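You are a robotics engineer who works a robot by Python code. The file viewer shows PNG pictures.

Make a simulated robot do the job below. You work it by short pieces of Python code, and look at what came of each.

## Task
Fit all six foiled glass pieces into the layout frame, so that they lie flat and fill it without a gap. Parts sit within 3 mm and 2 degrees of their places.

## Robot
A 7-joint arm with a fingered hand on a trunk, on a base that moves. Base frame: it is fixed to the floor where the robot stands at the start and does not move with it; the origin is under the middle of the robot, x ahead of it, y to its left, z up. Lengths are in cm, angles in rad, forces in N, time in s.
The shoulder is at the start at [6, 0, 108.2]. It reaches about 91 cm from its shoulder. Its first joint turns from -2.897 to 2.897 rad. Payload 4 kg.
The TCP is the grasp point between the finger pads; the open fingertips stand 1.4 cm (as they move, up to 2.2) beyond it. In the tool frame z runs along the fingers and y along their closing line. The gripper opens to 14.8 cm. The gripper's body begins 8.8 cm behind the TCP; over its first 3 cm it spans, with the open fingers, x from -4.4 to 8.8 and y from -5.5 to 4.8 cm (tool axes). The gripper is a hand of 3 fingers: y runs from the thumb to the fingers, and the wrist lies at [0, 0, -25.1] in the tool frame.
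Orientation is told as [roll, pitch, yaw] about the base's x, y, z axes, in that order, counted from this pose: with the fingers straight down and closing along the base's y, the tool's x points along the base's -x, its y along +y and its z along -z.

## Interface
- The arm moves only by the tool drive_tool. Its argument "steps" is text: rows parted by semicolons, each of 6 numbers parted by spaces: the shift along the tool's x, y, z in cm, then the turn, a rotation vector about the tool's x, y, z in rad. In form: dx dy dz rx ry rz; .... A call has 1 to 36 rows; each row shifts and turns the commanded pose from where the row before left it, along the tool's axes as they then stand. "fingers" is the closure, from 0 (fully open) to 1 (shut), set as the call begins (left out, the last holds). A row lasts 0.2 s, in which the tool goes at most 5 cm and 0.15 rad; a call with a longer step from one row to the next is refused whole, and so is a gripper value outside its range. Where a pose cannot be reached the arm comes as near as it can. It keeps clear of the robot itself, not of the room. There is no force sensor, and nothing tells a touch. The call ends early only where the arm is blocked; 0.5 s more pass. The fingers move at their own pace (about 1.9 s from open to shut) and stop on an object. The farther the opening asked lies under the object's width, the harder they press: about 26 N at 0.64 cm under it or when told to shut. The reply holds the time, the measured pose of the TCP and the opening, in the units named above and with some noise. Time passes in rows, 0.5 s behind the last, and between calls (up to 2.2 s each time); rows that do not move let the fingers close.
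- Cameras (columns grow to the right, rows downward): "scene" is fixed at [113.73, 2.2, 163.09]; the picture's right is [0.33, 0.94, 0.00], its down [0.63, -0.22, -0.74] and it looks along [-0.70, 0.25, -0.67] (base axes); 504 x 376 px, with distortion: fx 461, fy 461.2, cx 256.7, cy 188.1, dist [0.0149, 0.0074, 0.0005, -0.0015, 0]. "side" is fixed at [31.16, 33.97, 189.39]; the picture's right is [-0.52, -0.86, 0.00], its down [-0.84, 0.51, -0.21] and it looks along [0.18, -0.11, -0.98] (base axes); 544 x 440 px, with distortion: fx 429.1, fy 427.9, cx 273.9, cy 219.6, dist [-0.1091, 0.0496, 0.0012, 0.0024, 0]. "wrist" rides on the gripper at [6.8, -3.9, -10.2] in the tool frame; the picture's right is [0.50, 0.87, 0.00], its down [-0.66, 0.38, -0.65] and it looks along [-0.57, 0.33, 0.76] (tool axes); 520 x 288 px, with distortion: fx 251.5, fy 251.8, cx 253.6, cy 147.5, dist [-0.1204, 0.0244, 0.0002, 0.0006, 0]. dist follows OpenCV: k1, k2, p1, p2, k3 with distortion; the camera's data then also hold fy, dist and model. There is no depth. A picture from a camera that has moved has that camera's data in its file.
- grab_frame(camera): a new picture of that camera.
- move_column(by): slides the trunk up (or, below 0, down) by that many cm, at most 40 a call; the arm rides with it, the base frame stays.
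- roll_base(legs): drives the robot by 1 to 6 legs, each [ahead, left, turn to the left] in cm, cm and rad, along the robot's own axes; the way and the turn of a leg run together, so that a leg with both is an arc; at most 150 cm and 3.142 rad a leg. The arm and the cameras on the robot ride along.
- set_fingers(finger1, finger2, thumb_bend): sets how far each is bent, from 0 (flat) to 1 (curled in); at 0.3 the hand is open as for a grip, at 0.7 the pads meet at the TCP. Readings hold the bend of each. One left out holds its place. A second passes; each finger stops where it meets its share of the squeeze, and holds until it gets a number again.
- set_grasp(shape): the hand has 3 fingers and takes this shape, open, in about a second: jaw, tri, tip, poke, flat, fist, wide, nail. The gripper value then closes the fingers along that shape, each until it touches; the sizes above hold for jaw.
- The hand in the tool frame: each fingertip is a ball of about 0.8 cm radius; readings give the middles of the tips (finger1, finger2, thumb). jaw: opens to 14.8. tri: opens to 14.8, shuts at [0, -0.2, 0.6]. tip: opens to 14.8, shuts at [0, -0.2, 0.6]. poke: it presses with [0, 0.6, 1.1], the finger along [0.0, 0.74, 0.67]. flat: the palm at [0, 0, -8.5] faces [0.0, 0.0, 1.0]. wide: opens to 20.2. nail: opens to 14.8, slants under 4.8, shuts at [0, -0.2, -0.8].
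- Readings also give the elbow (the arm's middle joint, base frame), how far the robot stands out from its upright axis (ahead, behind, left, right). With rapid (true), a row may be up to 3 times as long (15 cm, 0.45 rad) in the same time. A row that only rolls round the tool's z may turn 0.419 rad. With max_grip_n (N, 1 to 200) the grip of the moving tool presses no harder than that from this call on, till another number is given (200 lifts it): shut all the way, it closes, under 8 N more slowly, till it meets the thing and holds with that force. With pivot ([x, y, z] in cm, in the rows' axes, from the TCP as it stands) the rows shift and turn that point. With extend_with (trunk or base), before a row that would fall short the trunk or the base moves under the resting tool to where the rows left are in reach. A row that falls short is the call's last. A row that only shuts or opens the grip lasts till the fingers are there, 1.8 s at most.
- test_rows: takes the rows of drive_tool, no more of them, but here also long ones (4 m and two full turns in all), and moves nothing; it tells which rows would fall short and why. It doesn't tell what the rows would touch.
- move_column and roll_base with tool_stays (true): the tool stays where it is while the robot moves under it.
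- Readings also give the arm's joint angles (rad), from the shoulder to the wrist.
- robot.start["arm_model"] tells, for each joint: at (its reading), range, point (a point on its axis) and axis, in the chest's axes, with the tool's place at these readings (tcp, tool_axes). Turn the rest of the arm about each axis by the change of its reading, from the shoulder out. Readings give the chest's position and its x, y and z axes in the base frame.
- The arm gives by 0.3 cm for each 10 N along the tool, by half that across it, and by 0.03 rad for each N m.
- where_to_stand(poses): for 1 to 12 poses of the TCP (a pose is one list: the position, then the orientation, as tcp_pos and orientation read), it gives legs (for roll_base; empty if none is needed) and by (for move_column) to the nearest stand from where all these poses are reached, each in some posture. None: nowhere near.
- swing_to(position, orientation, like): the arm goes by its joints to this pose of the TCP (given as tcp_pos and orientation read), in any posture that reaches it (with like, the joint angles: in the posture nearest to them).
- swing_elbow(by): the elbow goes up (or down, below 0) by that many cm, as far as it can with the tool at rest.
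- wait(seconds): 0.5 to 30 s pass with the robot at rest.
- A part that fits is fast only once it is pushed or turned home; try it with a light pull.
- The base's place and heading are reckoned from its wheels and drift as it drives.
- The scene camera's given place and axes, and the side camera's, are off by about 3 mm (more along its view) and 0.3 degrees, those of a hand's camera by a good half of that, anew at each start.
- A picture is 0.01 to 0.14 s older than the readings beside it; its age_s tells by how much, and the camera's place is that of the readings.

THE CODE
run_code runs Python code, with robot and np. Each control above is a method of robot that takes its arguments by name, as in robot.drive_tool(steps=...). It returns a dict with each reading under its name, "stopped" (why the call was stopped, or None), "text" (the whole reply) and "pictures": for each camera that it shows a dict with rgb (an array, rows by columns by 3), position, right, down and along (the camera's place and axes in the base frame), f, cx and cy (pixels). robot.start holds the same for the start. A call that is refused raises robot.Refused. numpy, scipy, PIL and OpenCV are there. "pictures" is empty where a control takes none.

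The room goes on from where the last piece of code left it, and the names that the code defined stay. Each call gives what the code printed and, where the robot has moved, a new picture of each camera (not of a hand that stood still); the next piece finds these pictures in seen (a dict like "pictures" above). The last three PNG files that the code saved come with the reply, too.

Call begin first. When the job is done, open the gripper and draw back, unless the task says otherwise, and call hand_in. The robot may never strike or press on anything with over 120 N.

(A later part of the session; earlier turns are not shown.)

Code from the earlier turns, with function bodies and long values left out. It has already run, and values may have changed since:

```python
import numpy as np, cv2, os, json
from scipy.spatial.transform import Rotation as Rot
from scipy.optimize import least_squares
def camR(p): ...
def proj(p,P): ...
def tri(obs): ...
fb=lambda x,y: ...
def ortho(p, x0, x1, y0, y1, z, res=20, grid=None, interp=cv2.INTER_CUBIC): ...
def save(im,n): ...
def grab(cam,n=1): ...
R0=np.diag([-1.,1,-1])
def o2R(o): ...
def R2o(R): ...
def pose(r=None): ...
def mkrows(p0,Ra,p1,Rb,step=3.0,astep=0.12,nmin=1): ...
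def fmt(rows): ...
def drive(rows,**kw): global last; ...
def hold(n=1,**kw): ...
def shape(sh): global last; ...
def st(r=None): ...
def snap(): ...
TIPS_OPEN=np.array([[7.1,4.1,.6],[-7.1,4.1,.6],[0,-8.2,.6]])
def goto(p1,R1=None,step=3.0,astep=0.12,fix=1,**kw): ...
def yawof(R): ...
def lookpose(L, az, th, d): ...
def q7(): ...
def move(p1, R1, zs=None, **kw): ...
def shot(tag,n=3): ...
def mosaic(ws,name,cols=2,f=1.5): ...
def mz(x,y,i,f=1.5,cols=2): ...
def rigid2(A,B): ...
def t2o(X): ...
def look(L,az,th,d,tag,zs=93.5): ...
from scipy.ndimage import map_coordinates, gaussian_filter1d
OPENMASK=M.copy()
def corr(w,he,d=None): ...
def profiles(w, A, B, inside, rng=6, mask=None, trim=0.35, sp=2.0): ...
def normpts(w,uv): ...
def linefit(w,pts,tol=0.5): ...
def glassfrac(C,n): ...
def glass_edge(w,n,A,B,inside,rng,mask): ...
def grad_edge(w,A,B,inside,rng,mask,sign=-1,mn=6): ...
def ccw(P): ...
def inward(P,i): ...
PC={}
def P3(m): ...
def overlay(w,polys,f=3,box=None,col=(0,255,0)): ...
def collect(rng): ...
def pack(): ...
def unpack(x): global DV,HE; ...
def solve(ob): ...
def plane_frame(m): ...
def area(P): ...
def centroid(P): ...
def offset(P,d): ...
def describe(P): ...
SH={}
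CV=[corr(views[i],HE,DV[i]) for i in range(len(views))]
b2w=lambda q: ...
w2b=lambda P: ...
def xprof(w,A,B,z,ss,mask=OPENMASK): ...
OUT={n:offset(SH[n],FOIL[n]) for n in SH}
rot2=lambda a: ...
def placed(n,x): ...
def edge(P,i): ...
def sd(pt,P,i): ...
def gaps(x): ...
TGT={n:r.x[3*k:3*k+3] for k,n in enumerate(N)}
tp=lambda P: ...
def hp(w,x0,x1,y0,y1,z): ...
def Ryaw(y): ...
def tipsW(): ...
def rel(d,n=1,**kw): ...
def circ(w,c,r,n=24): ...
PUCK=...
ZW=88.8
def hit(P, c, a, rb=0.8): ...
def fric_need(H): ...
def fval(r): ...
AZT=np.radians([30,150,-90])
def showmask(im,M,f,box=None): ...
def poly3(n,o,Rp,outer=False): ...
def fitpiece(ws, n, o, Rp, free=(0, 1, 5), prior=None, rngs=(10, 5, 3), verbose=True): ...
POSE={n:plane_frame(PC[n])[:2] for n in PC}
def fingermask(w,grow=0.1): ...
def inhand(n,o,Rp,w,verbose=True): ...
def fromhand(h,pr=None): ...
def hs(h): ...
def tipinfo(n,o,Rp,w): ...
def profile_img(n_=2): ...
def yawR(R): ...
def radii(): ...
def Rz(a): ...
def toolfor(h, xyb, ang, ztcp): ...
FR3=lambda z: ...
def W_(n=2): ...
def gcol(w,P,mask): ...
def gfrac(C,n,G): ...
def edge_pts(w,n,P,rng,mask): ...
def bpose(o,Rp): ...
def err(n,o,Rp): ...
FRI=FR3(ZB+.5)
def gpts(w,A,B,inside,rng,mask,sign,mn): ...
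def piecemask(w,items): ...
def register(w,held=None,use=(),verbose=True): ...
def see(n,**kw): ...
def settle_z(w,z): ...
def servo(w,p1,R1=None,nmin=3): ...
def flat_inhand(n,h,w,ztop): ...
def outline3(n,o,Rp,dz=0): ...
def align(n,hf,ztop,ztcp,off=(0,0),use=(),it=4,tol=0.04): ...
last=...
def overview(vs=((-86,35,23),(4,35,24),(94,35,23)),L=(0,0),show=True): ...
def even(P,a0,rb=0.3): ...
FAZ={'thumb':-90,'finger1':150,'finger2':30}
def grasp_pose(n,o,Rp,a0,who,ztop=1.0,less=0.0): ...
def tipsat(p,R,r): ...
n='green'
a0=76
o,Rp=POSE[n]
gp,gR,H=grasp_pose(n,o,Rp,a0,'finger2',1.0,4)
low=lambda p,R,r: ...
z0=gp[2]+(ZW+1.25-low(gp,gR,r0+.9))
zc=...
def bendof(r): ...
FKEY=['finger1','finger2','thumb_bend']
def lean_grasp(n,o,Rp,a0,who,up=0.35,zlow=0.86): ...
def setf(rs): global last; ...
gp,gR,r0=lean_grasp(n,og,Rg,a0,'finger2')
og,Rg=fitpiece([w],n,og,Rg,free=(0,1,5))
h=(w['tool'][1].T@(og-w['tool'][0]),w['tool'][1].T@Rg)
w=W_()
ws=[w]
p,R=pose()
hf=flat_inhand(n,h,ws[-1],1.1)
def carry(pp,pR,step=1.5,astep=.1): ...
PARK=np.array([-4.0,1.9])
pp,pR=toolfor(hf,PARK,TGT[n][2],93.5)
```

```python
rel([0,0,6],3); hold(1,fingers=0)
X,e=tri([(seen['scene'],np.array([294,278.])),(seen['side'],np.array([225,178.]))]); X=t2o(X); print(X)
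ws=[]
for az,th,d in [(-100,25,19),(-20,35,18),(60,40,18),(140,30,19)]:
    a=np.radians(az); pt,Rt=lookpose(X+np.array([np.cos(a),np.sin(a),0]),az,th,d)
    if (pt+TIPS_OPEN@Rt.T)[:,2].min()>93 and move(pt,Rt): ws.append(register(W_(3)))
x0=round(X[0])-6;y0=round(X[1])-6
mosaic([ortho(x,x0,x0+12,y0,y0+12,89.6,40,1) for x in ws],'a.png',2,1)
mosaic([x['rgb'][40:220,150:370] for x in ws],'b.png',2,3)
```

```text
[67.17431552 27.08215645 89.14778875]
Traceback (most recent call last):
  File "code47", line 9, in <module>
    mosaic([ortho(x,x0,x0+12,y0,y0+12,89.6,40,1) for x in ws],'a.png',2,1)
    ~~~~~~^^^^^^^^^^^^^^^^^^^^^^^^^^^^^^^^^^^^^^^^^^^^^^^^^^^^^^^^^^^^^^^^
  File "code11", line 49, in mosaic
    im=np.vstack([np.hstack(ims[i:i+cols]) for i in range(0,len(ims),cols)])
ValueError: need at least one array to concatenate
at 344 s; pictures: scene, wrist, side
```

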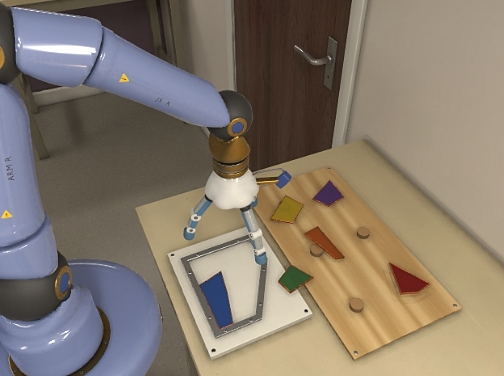

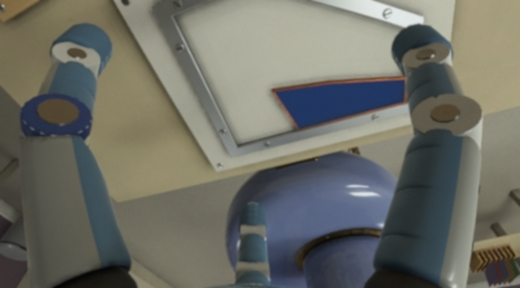

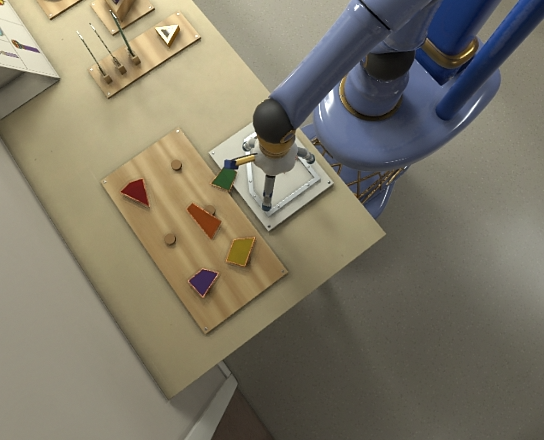

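```python
def views_of(X,vs,zs=93.5,reg=True):
    ws=[]
    for az,th,d in vs:
        a=np.radians(az); L=X+np.array([np.cos(a),np.sin(a),0]); pt,Rt=lookpose(L,az,th,d)
        zm=(pt+TIPS_OPEN@Rt.T)[:,2].min()-.8
        if zm<zs: pt,Rt=lookpose(L,az,th,d+(zs-zm)/np.cos(np.radians(th)))
        if move(pt,Rt): w=W_(3); ws.append(register(w) if reg else w)
    return ws
ws=views_of(X,[(-100,25,19),(-20,35,18),(60,40,18),(140,30,19)])
x0=round(X[0])-6;y0=round(X[1])-6
mosaic([ortho(x,x0,x0+12,y0,y0+12,89.6,40,1) for x in ws],'a.png',2,1)
mosaic([x['rgb'][40:220,150:370] for x in ws],'b.png',2,3)
```

```text
reg [ 0.04 -0.11  0.01] [-0.0001 -0.     -0.0006] [('wb0', 17), ('wb1', 77), ('wb2', 59), ('wb3', 28)] +9 frame
reg [ 0.01  0.05 -0.03] [ 0.0001 -0.0001  0.0008] [('wb1', 65), ('wb2', 47)] +6 frame
reg [0.05 0.08 0.01] [-0.0007  0.0004 -0.0011] [('wb1', 47), ('wb2', 53)] +6 frame
reg [-0.13  0.03 -0.01] [-0.0008  0.0004  0.    ] [('wb0', 11), ('wb1', 20), ('wb2', 65), ('wb3', 14)] +8 frame
at 356 s; pictures: scene, wrist, side, a.png, b.png
```

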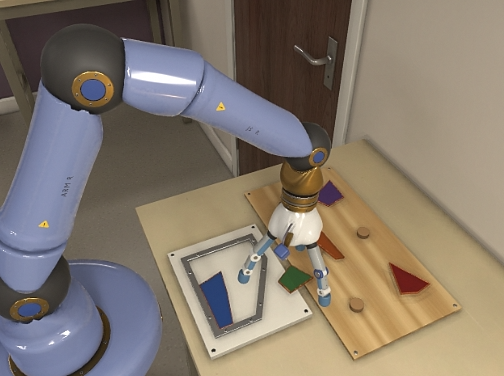

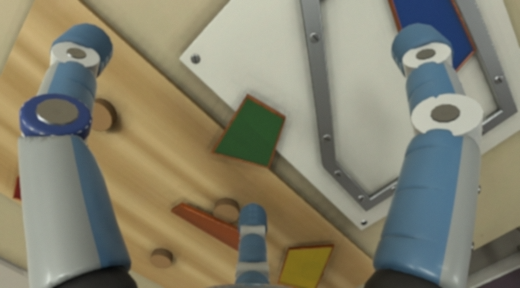

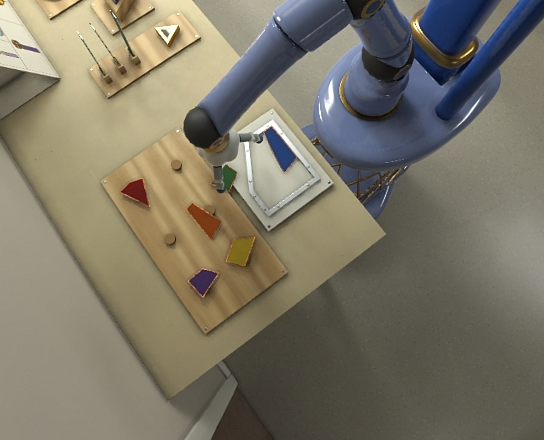

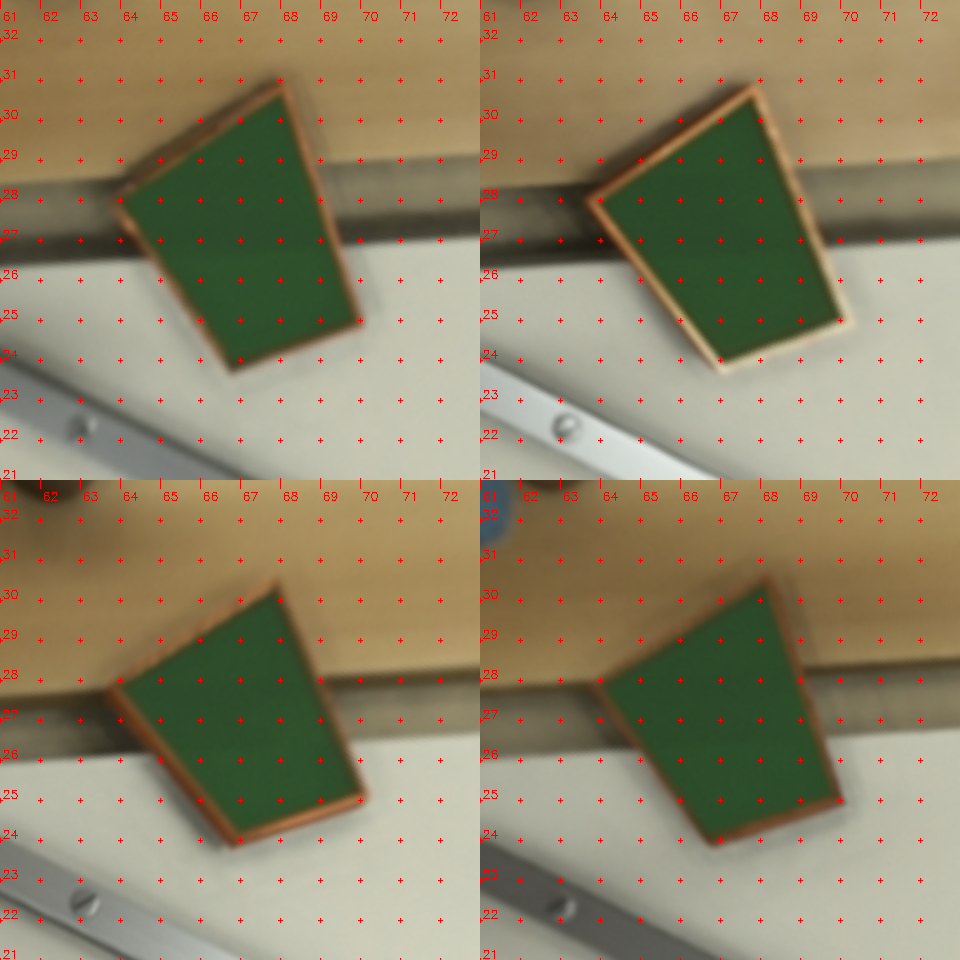

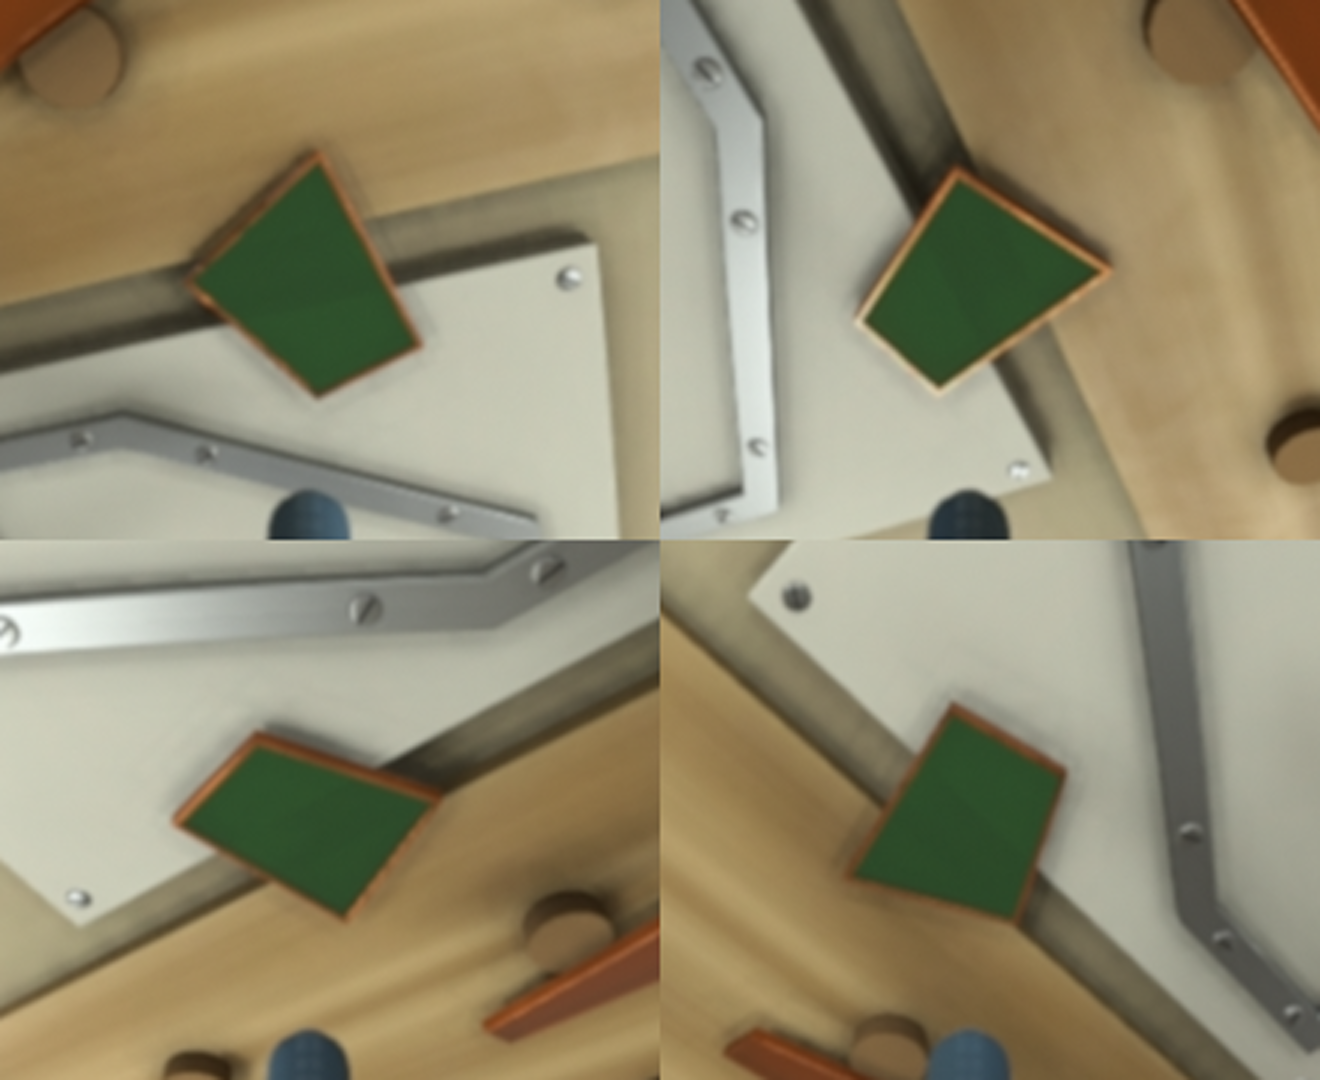

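```python
n='green'
obs2=np.array([[66.8,23.95],[69.95,25.0],[67.95,30.4],[64.05,27.95]])
Rr,tt,th=rigid2(SH[n],obs2); o=np.r_[tt,89.55]; Rp=Rot.from_rotvec([-0.1,0,0]).as_matrix()@Rz(th)
o,Rp=fitpiece(ws,n,o,Rp,free=range(6)); POSE[n]=(o,Rp); print(outline3(n,o,Rp).round(2),np.degrees(np.arccos(Rp[2,2])),np.degrees(yawR(Rp)))
c=b2w([-3.3,2.2]); move(np.r_[c,96],Ryaw(1.0)); shape('nail'); hold(6,fingers=fval(3.1),max_grip_n=10); hold(4); st()
goto(np.r_[c,90.6],Ryaw(1.0),step=1); w=register(W_()); zc=w['tool'][0][2]; ims=[]
for i in range(12):
    dz=-0.25 if zc>89.9 else -0.12
    rel([0,0,dz],2); zc+=dz; w=register(W_(1),verbose=False); print('cmd %.2f meas %.2f'%(zc,w['tool'][0][2]),np.array(last['fingertips'])[:,2],radii())
    if w['tool'][0][2]-zc>0.17: break
save(cv2.resize(w['rgb'],None,fx=3,fy=3,interpolation=cv2.INTER_CUBIC),'a.png')
rel([0,0,4],3)
```

```text
green fit [ 0.011  0.061  0.043  0.015 -0.002  0.01   0.115] med px 0.46 pts [[(0, 23), (1, 46), (2, 28), (3, 35)], [(0, 22), (1, 45), (2, 38), (3, 37)], [(0, 23), (1, 42), (2, 32), (3, 41)], [(0, 26), (1, 43), (2, 37), (3, 21)]]
[[66.84 23.8  89.87]
 [70.13 24.88 89.79]
 [68.1  30.94 89.27]
 [63.74 27.93 89.51]] 4.84648549169173 -76.87761350158048
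t 363.3 pos [59.86, 18.25, 95.95] ori [0.0, 0.001, 1.006] w 4.73 bend [0.61, 0.62, 0.5] tips [[2.76, 1.6, -0.8], [-2.59, 1.45, -0.82], [0.03, -3.1, -0.77]] stop None
reg [-0.02 -0.02 -0.14] [0.0009 0.0007 0.0007] [('wb1', 11), ('wb2', 35), ('wb3', 16)] +7 frame
cmd 90.25 meas 90.27 [-0.8  -0.82 -0.77] [3.19 2.97 3.1 ]
cmd 90.00 meas 89.94 [-0.8  -0.82 -0.77] [3.19 2.97 3.1 ]
cmd 89.75 meas 89.83 [-0.8  -0.82 -0.77] [3.19 2.97 3.1 ]
cmd 89.63 meas 89.66 [-0.8  -0.82 -0.77] [3.19 2.97 3.1 ]
cmd 89.51 meas 89.55 [-0.8  -0.82 -0.77] [3.19 2.97 3.1 ]
cmd 89.39 meas 89.43 [-0.8  -0.82 -0.77] [3.19 2.97 3.1 ]
cmd 89.27 meas 89.30 [-0.8  -0.82 -0.77] [3.19 2.97 3.1 ]
cmd 89.15 meas 89.18 [-0.8  -0.82 -0.77] [3.19 2.97 3.1 ]
cmd 89.03 meas 89.11 [-0.86 -0.88 -0.94] [2.97 2.98 3.14]
cmd 88.91 meas 89.08 [-0.86 -0.88 -0.88] [2.97 2.98 3.25]
cmd 88.79 meas 89.14 [-0.81 -0.95 -0.74] [3.12 3.1  3.1 ]
at 374 s; pictures: scene, wrist, side, a.png
```

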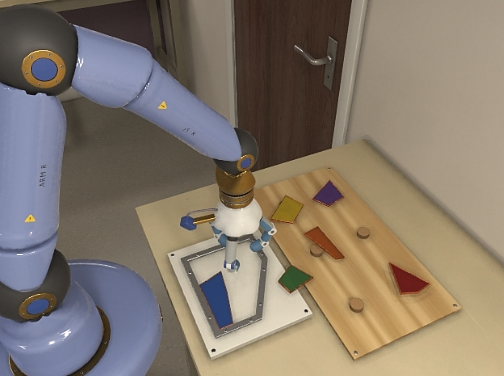

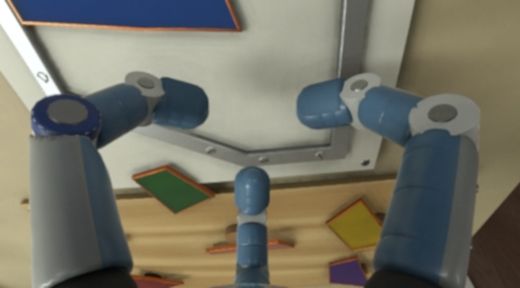

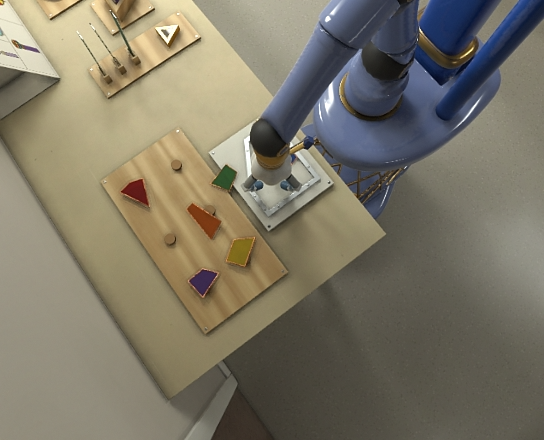

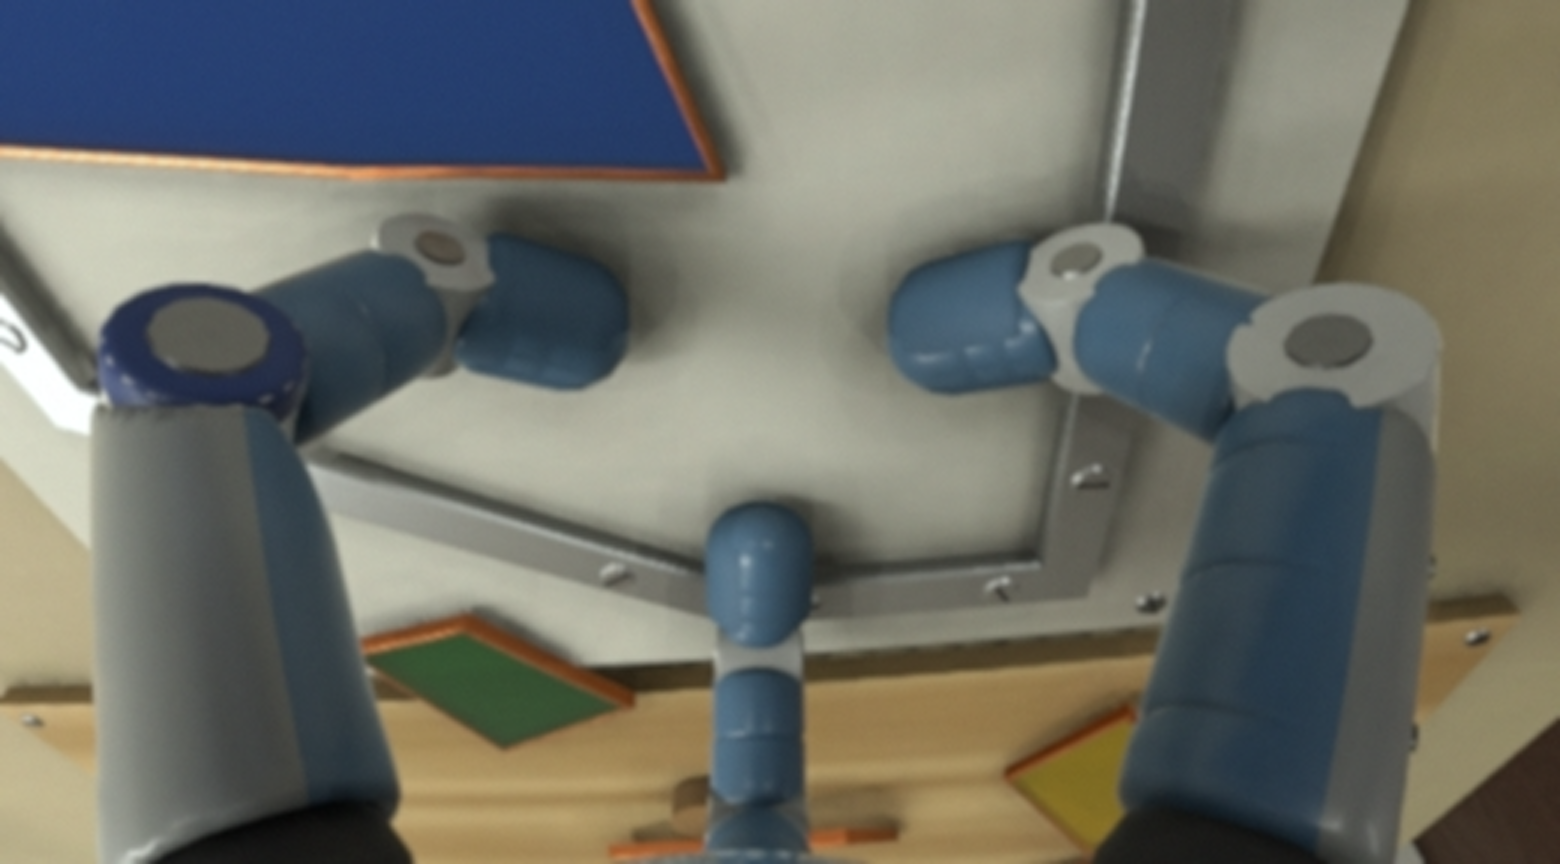

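```python
ZW=88.85
n='green'; o,Rp=POSE[n]; a0=78
c,H=even(OUT[n],np.radians(a0),0.5); r0=H[0][0]; print(r0,[(h[1],round(float(h[2]),1),int(h[3])) for h in H])
def nailpose(o,Rp,up=0.18):
    R=Rp@Ryaw(np.radians(a0-FAZ['thumb'])); p=o+Rp@np.r_[c,up-0.8]; return p,R
gp,gR=nailpose(o,Rp); print(gp,R2o(gR),(gp+np.array([[3.2*np.cos(a),3.2*np.sin(a),-.8] for a in AZT])@gR.T).round(2))
hold(3,fingers=fval(3.25),max_grip_n=10); st()
move(gp+[0,0,4.5],gR); goto(gp+[0,0,1.6],gR,step=1)
w=register(W_()); og,Rg=fitpiece([w],n,o,Rp,free=(0,1)); gp,gR=nailpose((o+og)/2,Rp)
servo(w,gp+[0,0,.5],gR); w=register(W_()); print((w['tool'][0]-gp).round(2),tipinfo(n,o,Rp,w)); ws=[w]
p,R=w['tool']; d=gp-p; d[:2]*=.5; d[2]-=.05; servo(w,p+d,gR); w=register(W_()); print((w['tool'][0]-gp).round(2),tipinfo(n,o,Rp,w)); st(); ws.append(w)
hold(10,fingers=1.0,max_grip_n=5); hold(2); st(); w=register(W_()); ws.append(w); og,Rg=fitpiece([w],n,o,Rp,free=(0,1,5)); print(radii(),tipinfo(n,og,Rg,w))
h=(w['tool'][1].T@(og-w['tool'][0]),w['tool'][1].T@Rg); print(hs(h))
rel([0,0,0.6],2); st(); w=W_(); ws.append(w); print(radii())
mosaic([x['rgb'][40:240,130:390] for x in ws],'a.png',2,3)
```

```text
2.903556263025635 [(1, 2.4, -17), (2, 2.4, -3), (3, 1.5, 24)]
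[66.94438636 27.18336312 88.96181371] [-1.20660336e-03  8.45785432e-02  1.58965192e+00] [[65.39 24.46 89.99]
 [65.29 29.98 89.52]
 [70.14 27.31 89.76]]
t 374.8 pos [60.01, 18.25, 92.91] ori [0.0, 0.003, 0.998] w 4.92 bend [0.6, 0.6, 0.49] tips [[2.78, 1.6, -0.82], [-2.81, 1.56, -0.84], [-0.01, -3.17, -0.62]] stop None
reg [-0.   -0.    0.01] [-0.0002  0.0001  0.0001] [('wb2', 27), ('wb3', 12)] +2 frame
green fit [0.167 0.048 0.827] med px 0.35 pts [[(0, 44), (1, 35), (2, 52)]]
reg [ 0.02 -0.04 -0.03] [0.0002 0.     0.0002] [('wb2', 31), ('wb3', 13)] +2 frame
[-0.16 -0.05  0.53] e3 out 0.87 up 0.74 | e2 out 0.85 up 0.68 | e1 out 0.67 up 0.51
reg [ 0.06  0.06 -0.06] [-0.     -0.0005 -0.0004] [('wb2', 31), ('wb3', 13)] +2 frame
[-0.25  0.07  0.03] e3 out 0.94 up 0.26 | e2 out 1.04 up 0.16 | e1 out 0.62 up 0.05
t 380.4 pos [66.83, 27.19, 89.02] ori [-0.004, 0.09, 1.591] w 4.87 bend [0.6, 0.6, 0.49] tips [[2.89, 1.62, -0.83], [-2.81, 1.67, -0.76], [-0.01, -3.17, -0.62]] stop None
t 383.5 pos [66.82, 27.19, 89.03] ori [-0.004, 0.09, 1.591] w 4.52 bend [0.63, 0.64, 0.5] tips [[2.52, 1.45, -0.87], [-2.38, 1.42, -0.87], [0.03, -3.07, -0.82]] stop None
reg [ 0.06  0.06 -0.06] [ 0.     -0.0005 -0.0004] [('wb2', 26), ('wb3', 14)] +2 frame
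green fit [0.028 0.011 0.025 0.88 ] med px 0.14 pts [[(0, 50), (1, 31), (2, 23)]]
[2.91 2.77 3.07] e3 out 0.63 up 0.31 | e2 out 0.56 up 0.28 | e1 out 0.46 up 0.25
in hand: [ 0.24 -0.43 -0.57] tilt/turn [13.4  0.2  0. ]
t 384.2 pos [66.93, 27.23, 89.46] ori [-0.004, 0.09, 1.591] w 4.46 bend [0.63, 0.64, 0.51] tips [[2.52, 1.45, -0.87], [-2.42, 1.28, -0.8], [0.03, -3.07, -0.82]] stop None
[2.91 2.74 3.07]
at 384 s; pictures: scene, wrist, side, a.png
```

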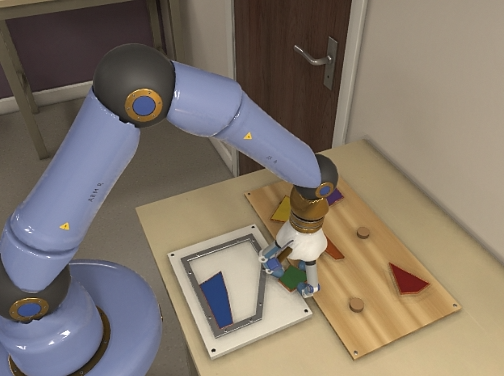

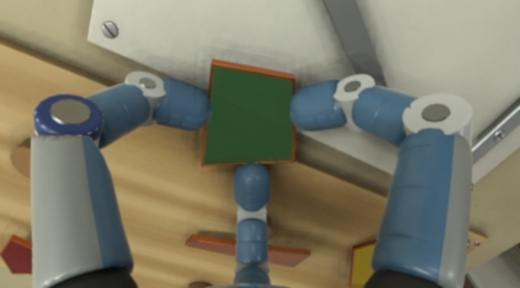

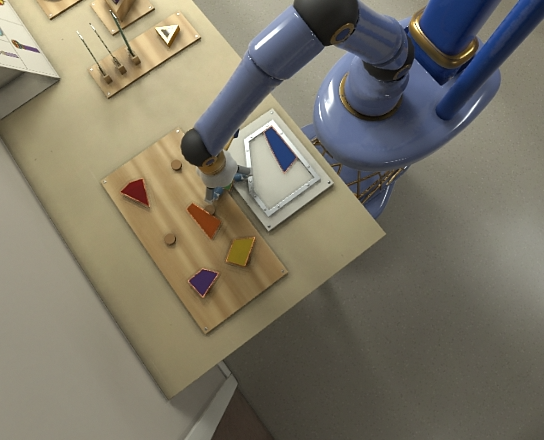

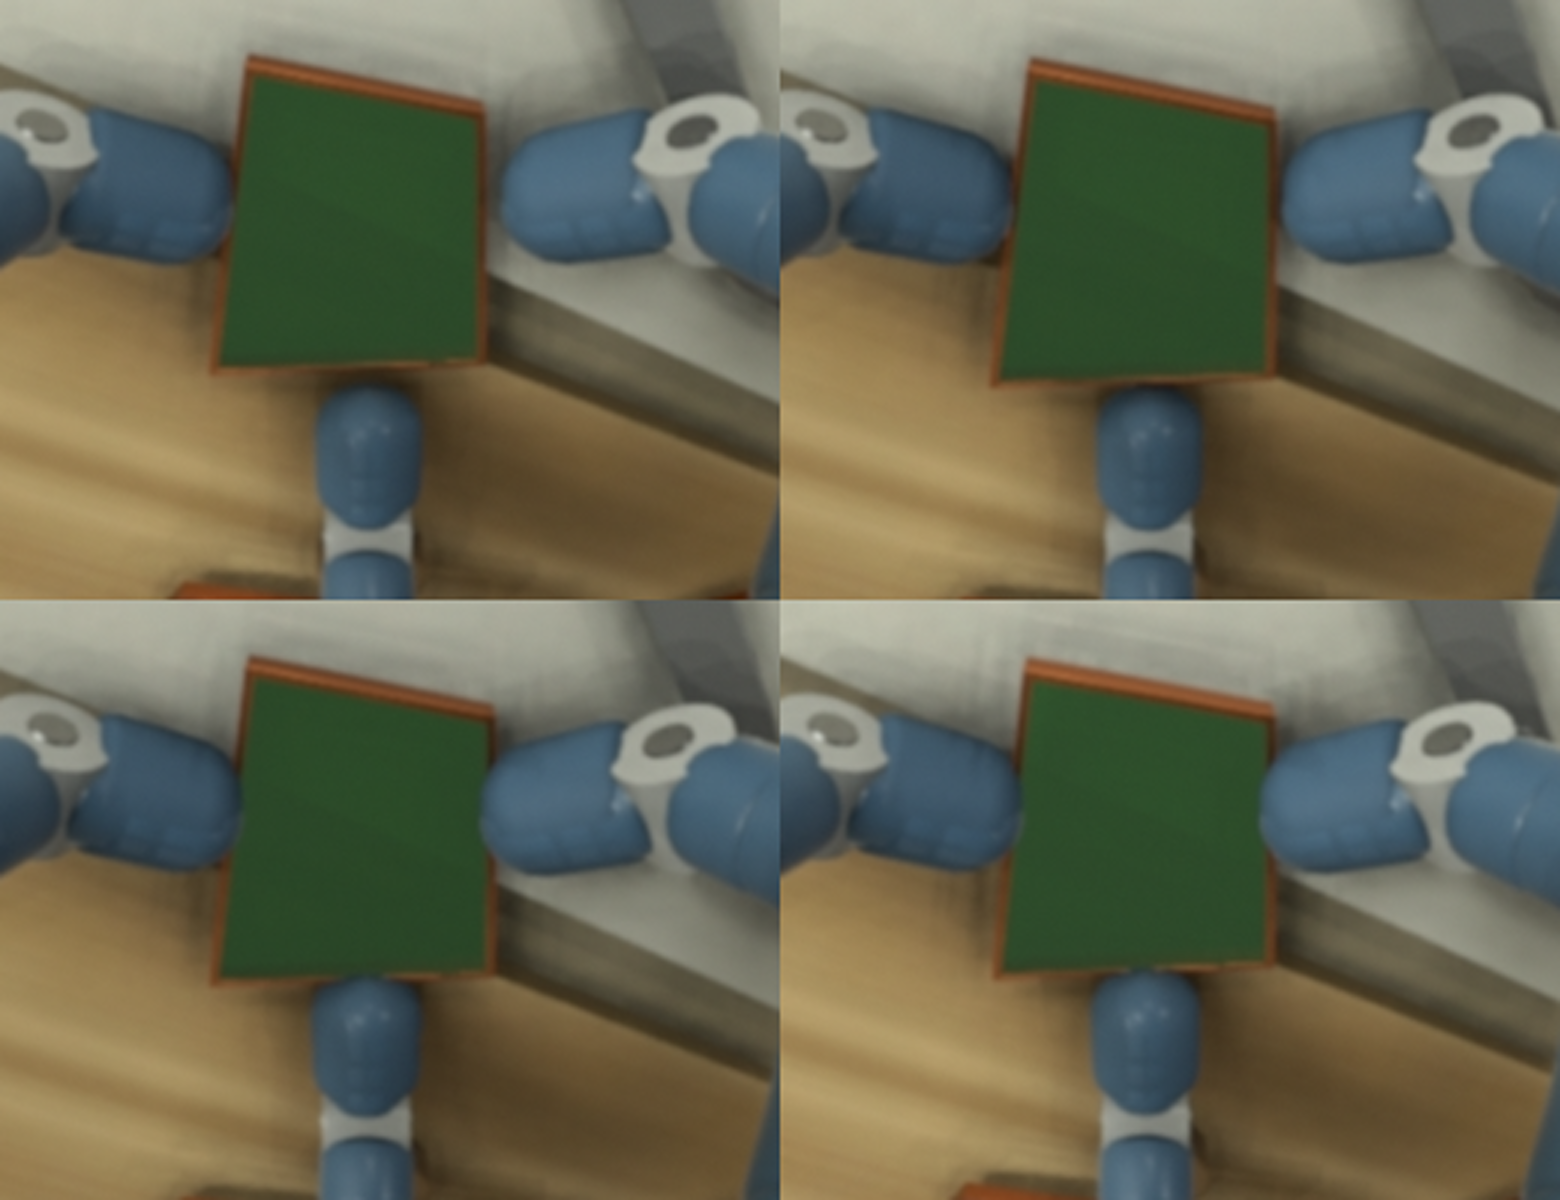

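```python
def sig(w,h,z):
    hf=flat_inhand(n,h,w,z); return hf
hf=flat_inhand(n,h,w,-0.5); print(hs(hf)); ws=[w]
p,R=pose(); goto([p[0],p[1],89.95],Ryaw(1.59),step=.2,astep=.03,fix=0); w=W_(); hf=flat_inhand(n,hf,w,-0.5); print(radii(),hs(hf)); ws.append(w)
drive([np.array([0,0,0,0,0,-.06])]*5+[np.array([0,0,0,0,0,.06])]*5); w=W_(); hf=flat_inhand(n,hf,w,-0.5); print(radii(),hs(hf)); ws.append(w)
rel([1.5,0,0],3); rel([-1.5,0,0],3); w=W_(); hf=flat_inhand(n,hf,w,-0.5); print(radii(),hs(hf)); ws.append(w); st()
mosaic([x['rgb'][40:240,130:390] for x in ws],'a.png',2,3)
```

```text
in hand: [ 0.22 -0.5  -0.5 ] tilt/turn [14.1 -0.   0.1]
[2.91 2.74 3.07] in hand: [ 0.25 -0.56 -0.5 ] tilt/turn [14.  0.  0.]
[2.91 2.74 3.07] in hand: [ 0.21 -0.5  -0.5 ] tilt/turn [13.9 -0.   0. ]
[2.91 2.74 3.07] in hand: [ 0.24 -0.57 -0.5 ] tilt/turn [13.7 -0.   0. ]
t 389.6 pos [66.89, 27.21, 90.02] ori [-0.002, -0.003, 1.589] w 4.46 bend [0.63, 0.64, 0.5] tips [[2.52, 1.45, -0.87], [-2.42, 1.28, -0.8], [0.03, -3.07, -0.82]] stop None
at 390 s; pictures: scene, wrist, side, a.png
```

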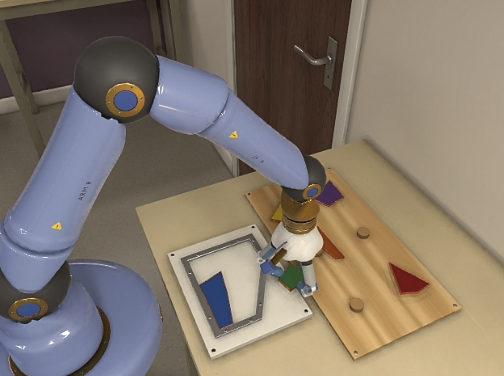

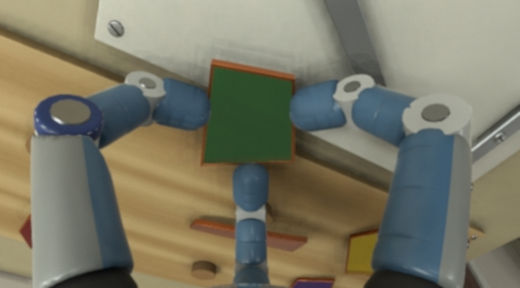

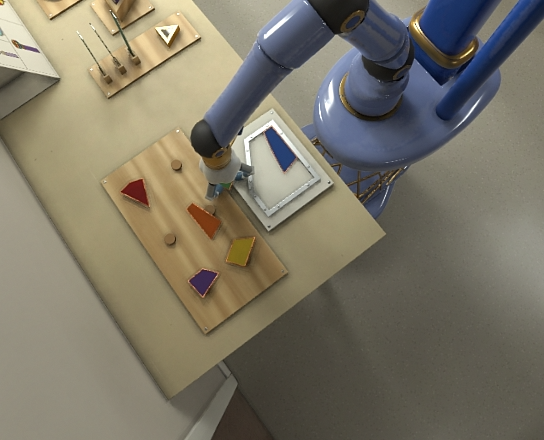

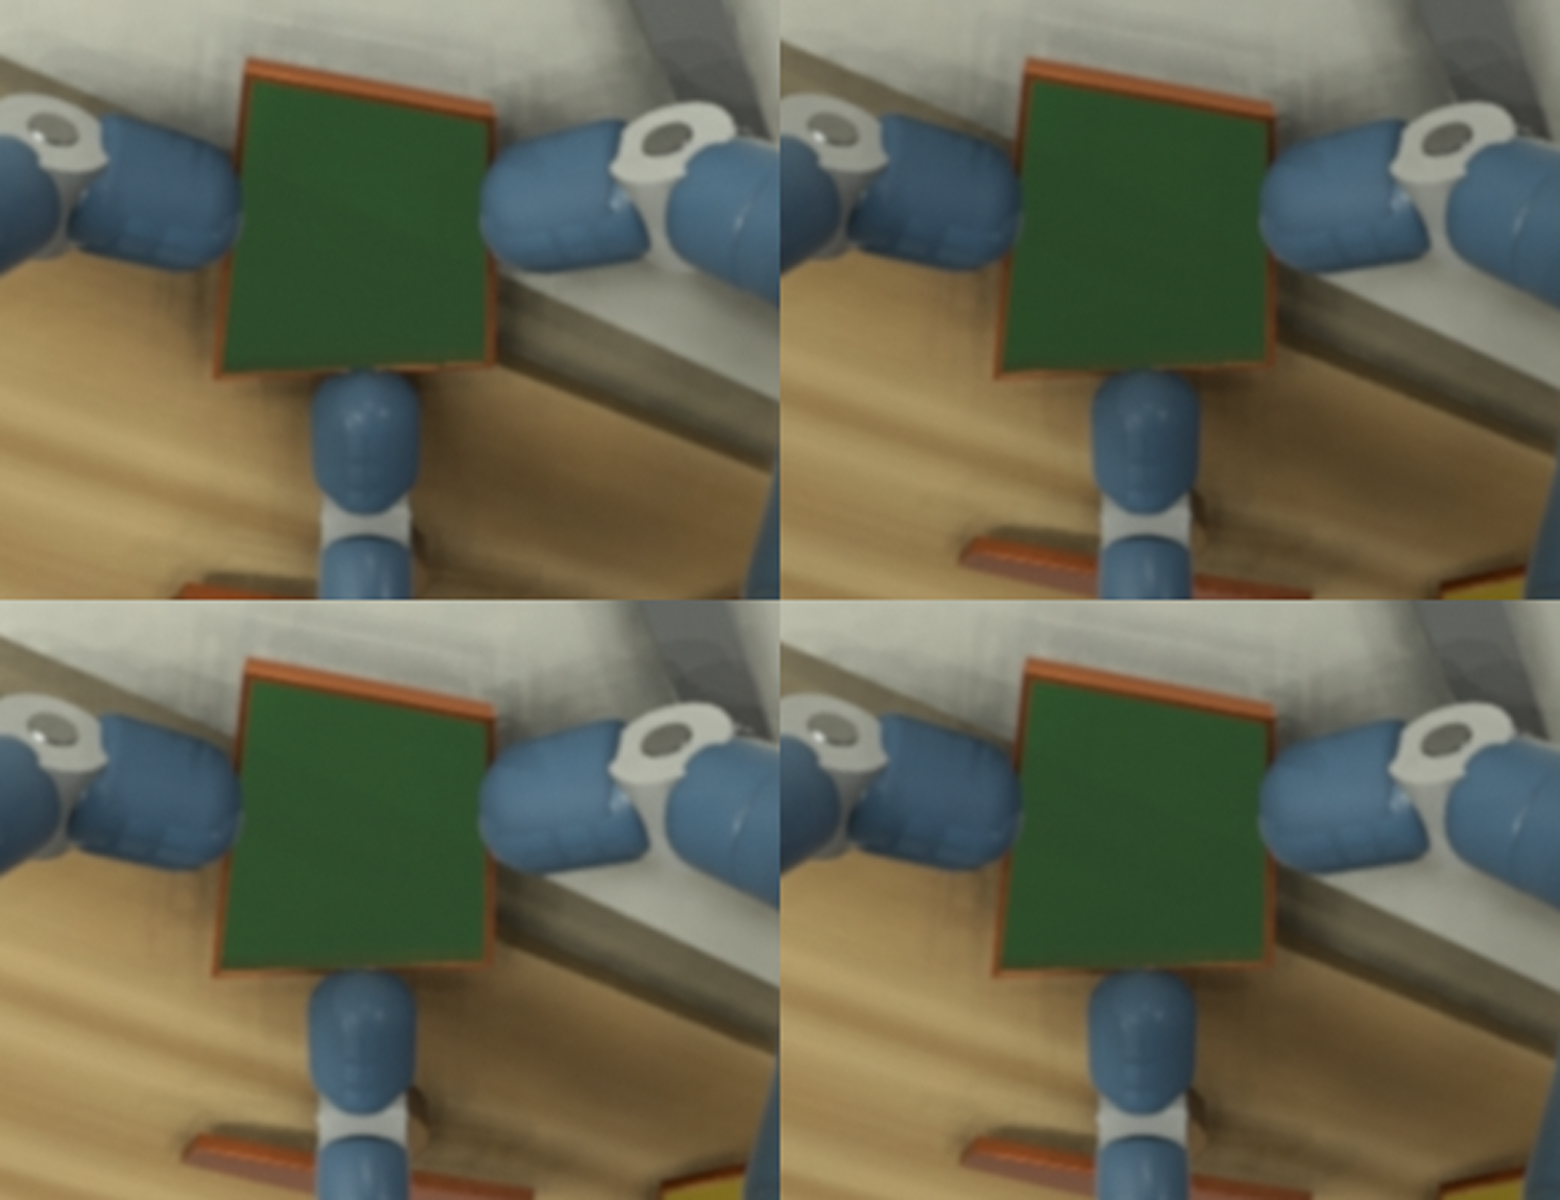

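```python
_fm_jaw=fingermask
def fingermask(w,grow=0.08):
    if w['tips'][:,2].mean()>0.1: return _fm_jaw(w,grow)
    p,R=w['tool']; M=np.zeros((288,520),np.uint8)
    for a,tp_ in zip(AZT,w['tips']):
        d=np.array([np.cos(a),np.sin(a),0]); r=tp_@d; z=np.array([0,0,1.])
        ch=[(d*(r+.1)+z*tp_[2],.8),(d*(r+.5)+z*(tp_[2]-.1),.98),(d*(r+2.15)+z*(tp_[2]-.7),1.05),(d*(r+3.3)+z*-4.0,1.1),(d*4.3+z*-8.6,1.05)]
        for (A,ra),(B,rb) in zip(ch[:-1],ch[1:]):
            pts=np.vstack([circ(w,p+R@A,ra+grow),circ(w,p+R@B,rb+grow)])
            Q=(pts-w['position'])@camR(w).T; q=Q[:,:2]/np.maximum(Q[:,2:],.5); rr=np.linalg.norm(q,axis=1)[:,None]; q*=np.minimum(1,1.7/rr)
            u=proj(w,w['position']+np.c_[q,np.ones(len(q))]@camR(w))
            cv2.fillConvexPoly(M,cv2.convexHull(u.round().astype(np.int32)),1)
    return M
def carry(pp,pR,ztop,step=0.7,astep=.06,parts=3,tol=0.25):
    global hf
    p,R=pose(); y0=yawof(R); dy=(yawof(pR)-y0+np.pi)%(2*np.pi)-np.pi
    dy=sorted([dy+k*2*np.pi for k in (-1,0,1)],key=lambda d:(abs(q7()-d)>2.75,abs(d)))[0]
    r0_=radii().mean()
    for i in range(1,parts+1):
        goto(p+(pp-p)*i/parts,Ryaw(y0+dy*i/parts),step=step,astep=astep,fix=0)
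        w=W_(1); hf=flat_inhand(n,hf,w,ztop); print('  carry',last['tcp_pos'],radii(),hs(hf))
        if r0_-radii().mean()>tol: print('GRIP CHANGED'); return False
    return True
rel([0,0,.55],3); w=W_(); hf=flat_inhand(n,hf,w,-0.5); print(hs(hf))
pp,pR=toolfor(hf,TGT[n][:2],TGT[n][2],90.55)
ok=carry(pp,pR,-0.5)
if ok: hf,w=align(n,hf,-0.5,90.4,use=['blue'],off=(-0.02,0.0))
save(showmask(overlay(w,[outline3(n,*fromhand(hf,w['tool'])),FRI,outline3('blue',*POSE['blue'])],3),fingermask(w),3),'a.png')
```

```text
in hand: [ 0.24 -0.59 -0.5 ] tilt/turn [13.7  0.  -0. ]
  carry [64.25, 22.24, 90.55] [2.91 2.74 3.07] in hand: [ 0.19 -0.42 -0.5 ] tilt/turn [14.5 -0.  -0. ]
  carry [61.58, 16.67, 90.54] [2.91 2.74 3.07] in hand: [ 0.14 -0.34 -0.5 ] tilt/turn [13.8 -0.  -0. ]
  carry [58.66, 11.99, 90.51] [2.91 2.74 3.07] in hand: [ 0.36 -0.68 -0.5 ] tilt/turn [12.1  0.   0. ]
  align err [-0.17  0.02 -1.33] z 90.48 tilt [ 0.51 -0.36] in hand: [ 0.36 -0.68 -0.5 ] tilt/turn [12.  0.  0.]
  align err [-0.18  0.   -0.8 ] z 90.54 tilt [0.11 0.25] in hand: [ 0.36 -0.68 -0.5 ] tilt/turn [11.8  0.  -0. ]
  align err [-0.07 -0.11  1.55] z 90.46 tilt [-0.41  0.29] in hand: [ 0.4  -0.63 -0.5 ] tilt/turn [13.  0.  0.]
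  align err [-0.17  0.22 -0.95] z 90.30 tilt [ 0.4  -0.25] in hand: [ 0.57 -0.48 -0.5 ] tilt/turn [12.  0.  0.]
  align err [ 0.14  0.07 -0.14] z 90.46 tilt [-0.06 -0.11] in hand: [ 0.45 -0.5  -0.5 ] tilt/turn [11.8 -0.   0. ]
at 402 s; pictures: scene, wrist, side, a.png
```

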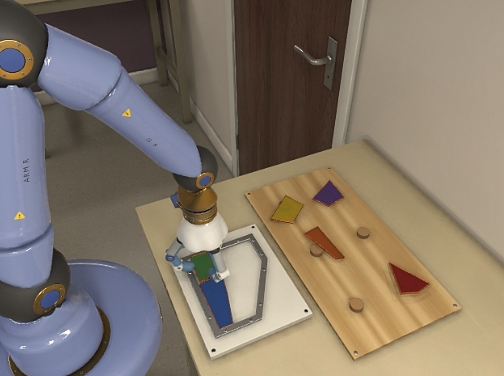

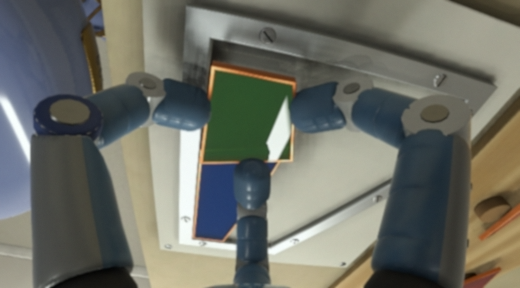

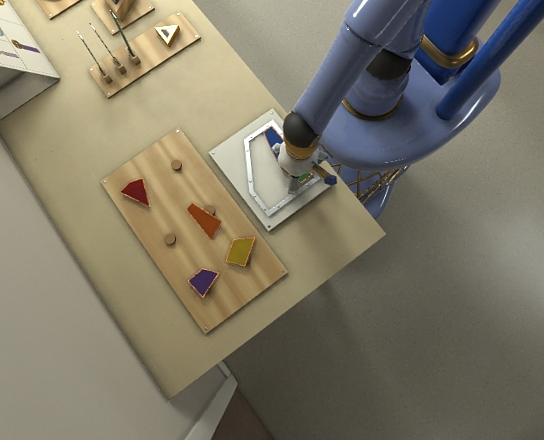

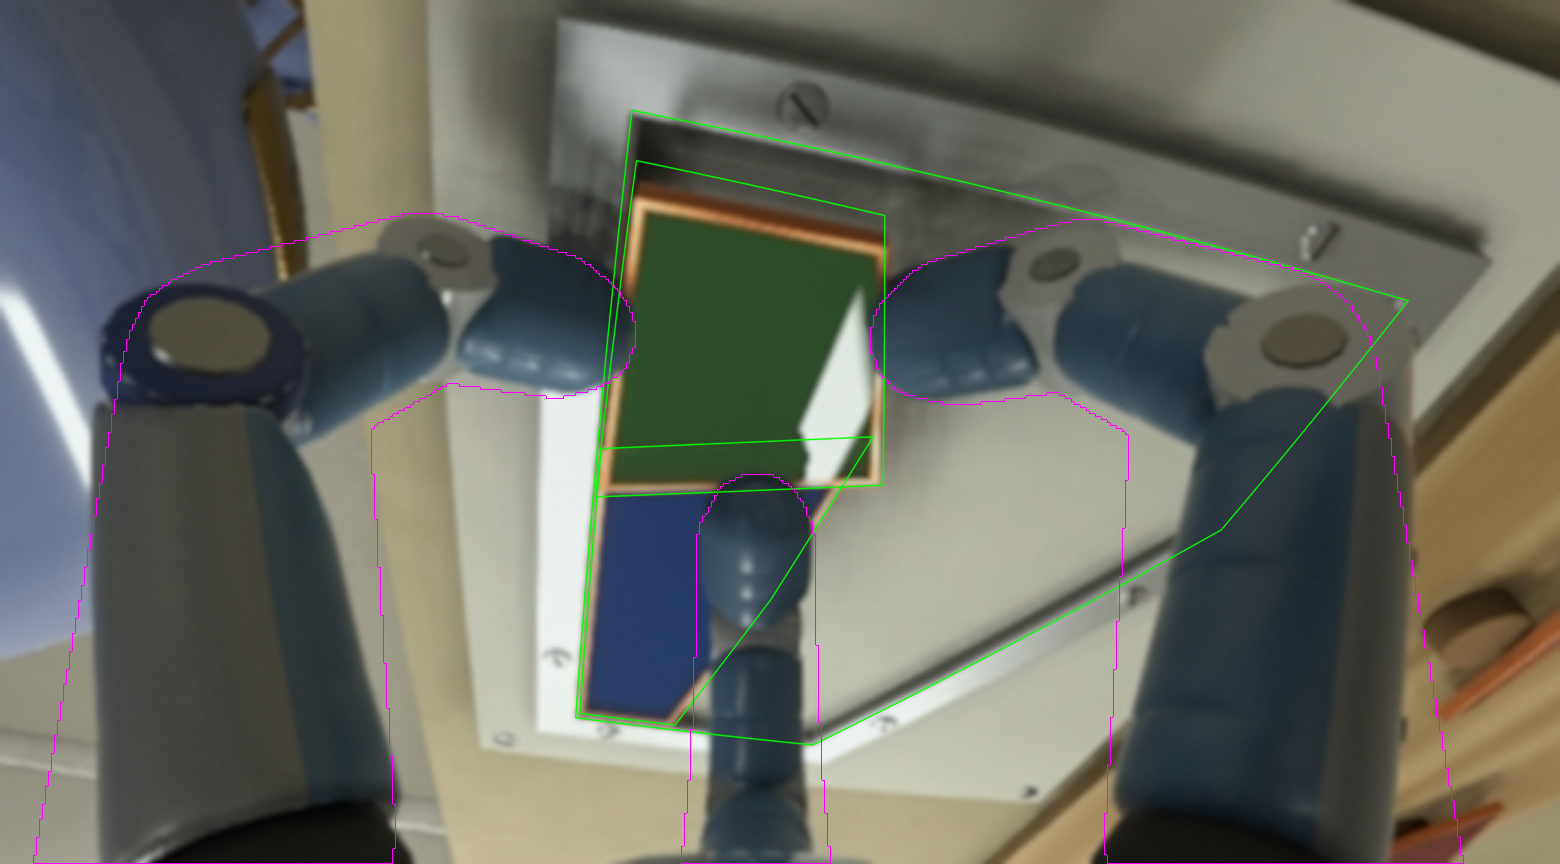

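```python
wnow=w; wwood=ws[-1]
FEAT={'blue':(1,0,-.6),'purple':(1,0,-.8),'green':(1,-.55,0),'red':(0,1,-.3),'yellow':(.6,-.9,.7),'orange':(-.25,.6,.6)}
def edge_pts(w,n,P,rng,mask):
    out=[]; G=gcol(w,P,mask)
    if G is None: return out
    fv=np.array(FEAT[n],float)
    for i in range(len(P)):
        pr=profiles(w,P[i],P[(i+1)%len(P)],inward(P,i),rng+3,mask,trim=.3,sp=1.5)
        if pr is None: continue
        u,nr,ss,C=pr; f=(C-G)@fv; dist=np.linalg.norm(C-G,axis=2); pts=[]
        f=gaussian_filter1d(f,0.8,axis=0,mode='nearest'); g=gaussian_filter1d(f,1.2,axis=1,order=1)*4
        thr=10 if n in('yellow','orange','red') else 18
        for j in range(len(u)):
            cr=np.where((f[j,:-1]<thr)&(f[j,1:]>=thr))[0]
            cr=[k for k in cr if dist[j,max(0,k-8)]<35 and abs(ss[k]+.6)<=rng+.6]
            if not len(cr): continue
            k=min(cr,key=lambda k:abs(ss[k]+.6)); k0=k
            while k>1 and g[j,k-1]>g[j,k]: k-=1
            while k<len(ss)-2 and g[j,k+1]>g[j,k]: k+=1
            if k-k0>9 or k<1 or k>=len(ss)-2: continue
            a,b,c=g[j,k-1:k+2]; pts.append(u[j]+(ss[k]+.25*.5*(a-c)/(a-2*b+c-1e-9))*nr[j])
        if len(pts)>=3: out.append((i,normpts(w,pts)))
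    return out
# refit each piece (plane and outline) in the survey views with the new edges
PC2={}
for k in PC:
    m={a:np.array(b) for a,b in PC[k].items()}; nv=len(m['xy'])
    for it in range(2):
        P=P3(m); nz=np.r_[-m['pl'][:2],1]; nz/=np.linalg.norm(nz); E=[]
        for x in CV:
            v=x['position']-P.mean(0)
            if np.linalg.norm(v)<24 and v@nz/np.linalg.norm(v)>.55:
                for i,q in edge_pts(x,k,P,3,OPENMASK):
                    if len(q)>=8: E.append((camR(x),x['position'],i,q))
        def res(z):
            m['xy']=z[:2*nv].reshape(-1,2); m['pl']=z[2*nv:]; P=P3(m); r=[]
            for Rc,C_,i,q in E:
                l=np.cross(Rc@(P[i]-C_),Rc@(P[(i+1)%nv]-C_)); l/=np.hypot(l[0],l[1]); r.append((q@l[:2]+l[2])*251.5)
            return np.concatenate(r)
        s_=least_squares(res,np.r_[m['xy'].ravel(),m['pl']],loss='cauchy',f_scale=.3); res(s_.x)
    PC2[k]=m; o_,R_,q=plane_frame(m); d=[np.mean([sd(p,SH[k],i) for p in edge(q,i)]) for i in range(nv)]
    print(k,'med %.2f'%np.median(np.abs(s_.fun)),'tilt %.1f'%np.degrees(np.arccos(R_[2,2])),o_.round(2),'z',P3(m)[:,2].round(2),'grown',np.round(d,2)); print('    ',describe(q))
```

```text
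yellow med 0.17 tilt 14.0 [49.92 33.54 90.06] z [89.75 89.28 90.19 90.96] grown [0.04 0.04 0.04 0.04]
     v0<68.1> 4.81 v1<111.4> 5.32 v2<90.9> 4.42 v3<89.5> 7.15  area 27.7
purple med 0.20 tilt 17.1 [48.74 44.51 90.11] z [89.74 89.26 89.94 91.22] grown [-0.   -0.01 -0.   -0.01]
     v0<76.8> 3.79 v1<120.9> 4.23 v2<89.7> 5.21 v3<72.6> 6.45  area 22.9
code33:7: RuntimeWarning: invalid value encountered in cast
  u=proj(w,P.mean(0)+(P-P.mean(0))*0.8); M=np.zeros(w['rgb'].shape[:2],np.uint8); cv2.fillPoly(M,[u.round().astype(np.int32)],1)
blue med 0.19 tilt 0.1 [61.83 46.22 90.25] z [90.24 90.24 90.25 90.25 90.25] grown [-0.01 -0.03  0.02 -0.03 -0.02]
     v0<66.1> 4.88 v1<105.1> 10.22 v2<90.0> 2.43 v3<103.1> 6.79 v4<175.6> 4.93  area 39.3
red med 0.22 tilt 0.4 [76.11 46.9  90.29] z [90.3  90.28 90.26 90.31] grown [ 0.01 -0.02  0.02  0.01]
     v0<90.3> 3.08 v1<150.0> 3.24 v2<72.4> 8.02 v3<47.3> 7.02  area 23.2
orange med 0.46 tilt 13.5 [60.99 36.67 89.74] z [89.76 89.28 89.37 90.46] grown [ 0.08 -0.02  0.   -0.02]
     v0<104.0> 2.06 v1<93.6> 9.68 v2<73.1> 4.94 v3<89.2> 8.80  area 31.7
green med 0.18 tilt 25.7 [76.23 36.96 90.15] z [90.69 89.31 89.32 91.34] grown [-0.04  0.01 -0.02 -0.01]
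     v0<107.6> 3.18 v1<90.3> 5.86 v2<74.8> 4.84 v3<87.4> 4.84  area 21.0
at 402 s; pictures: none, as the robot has not moved
```

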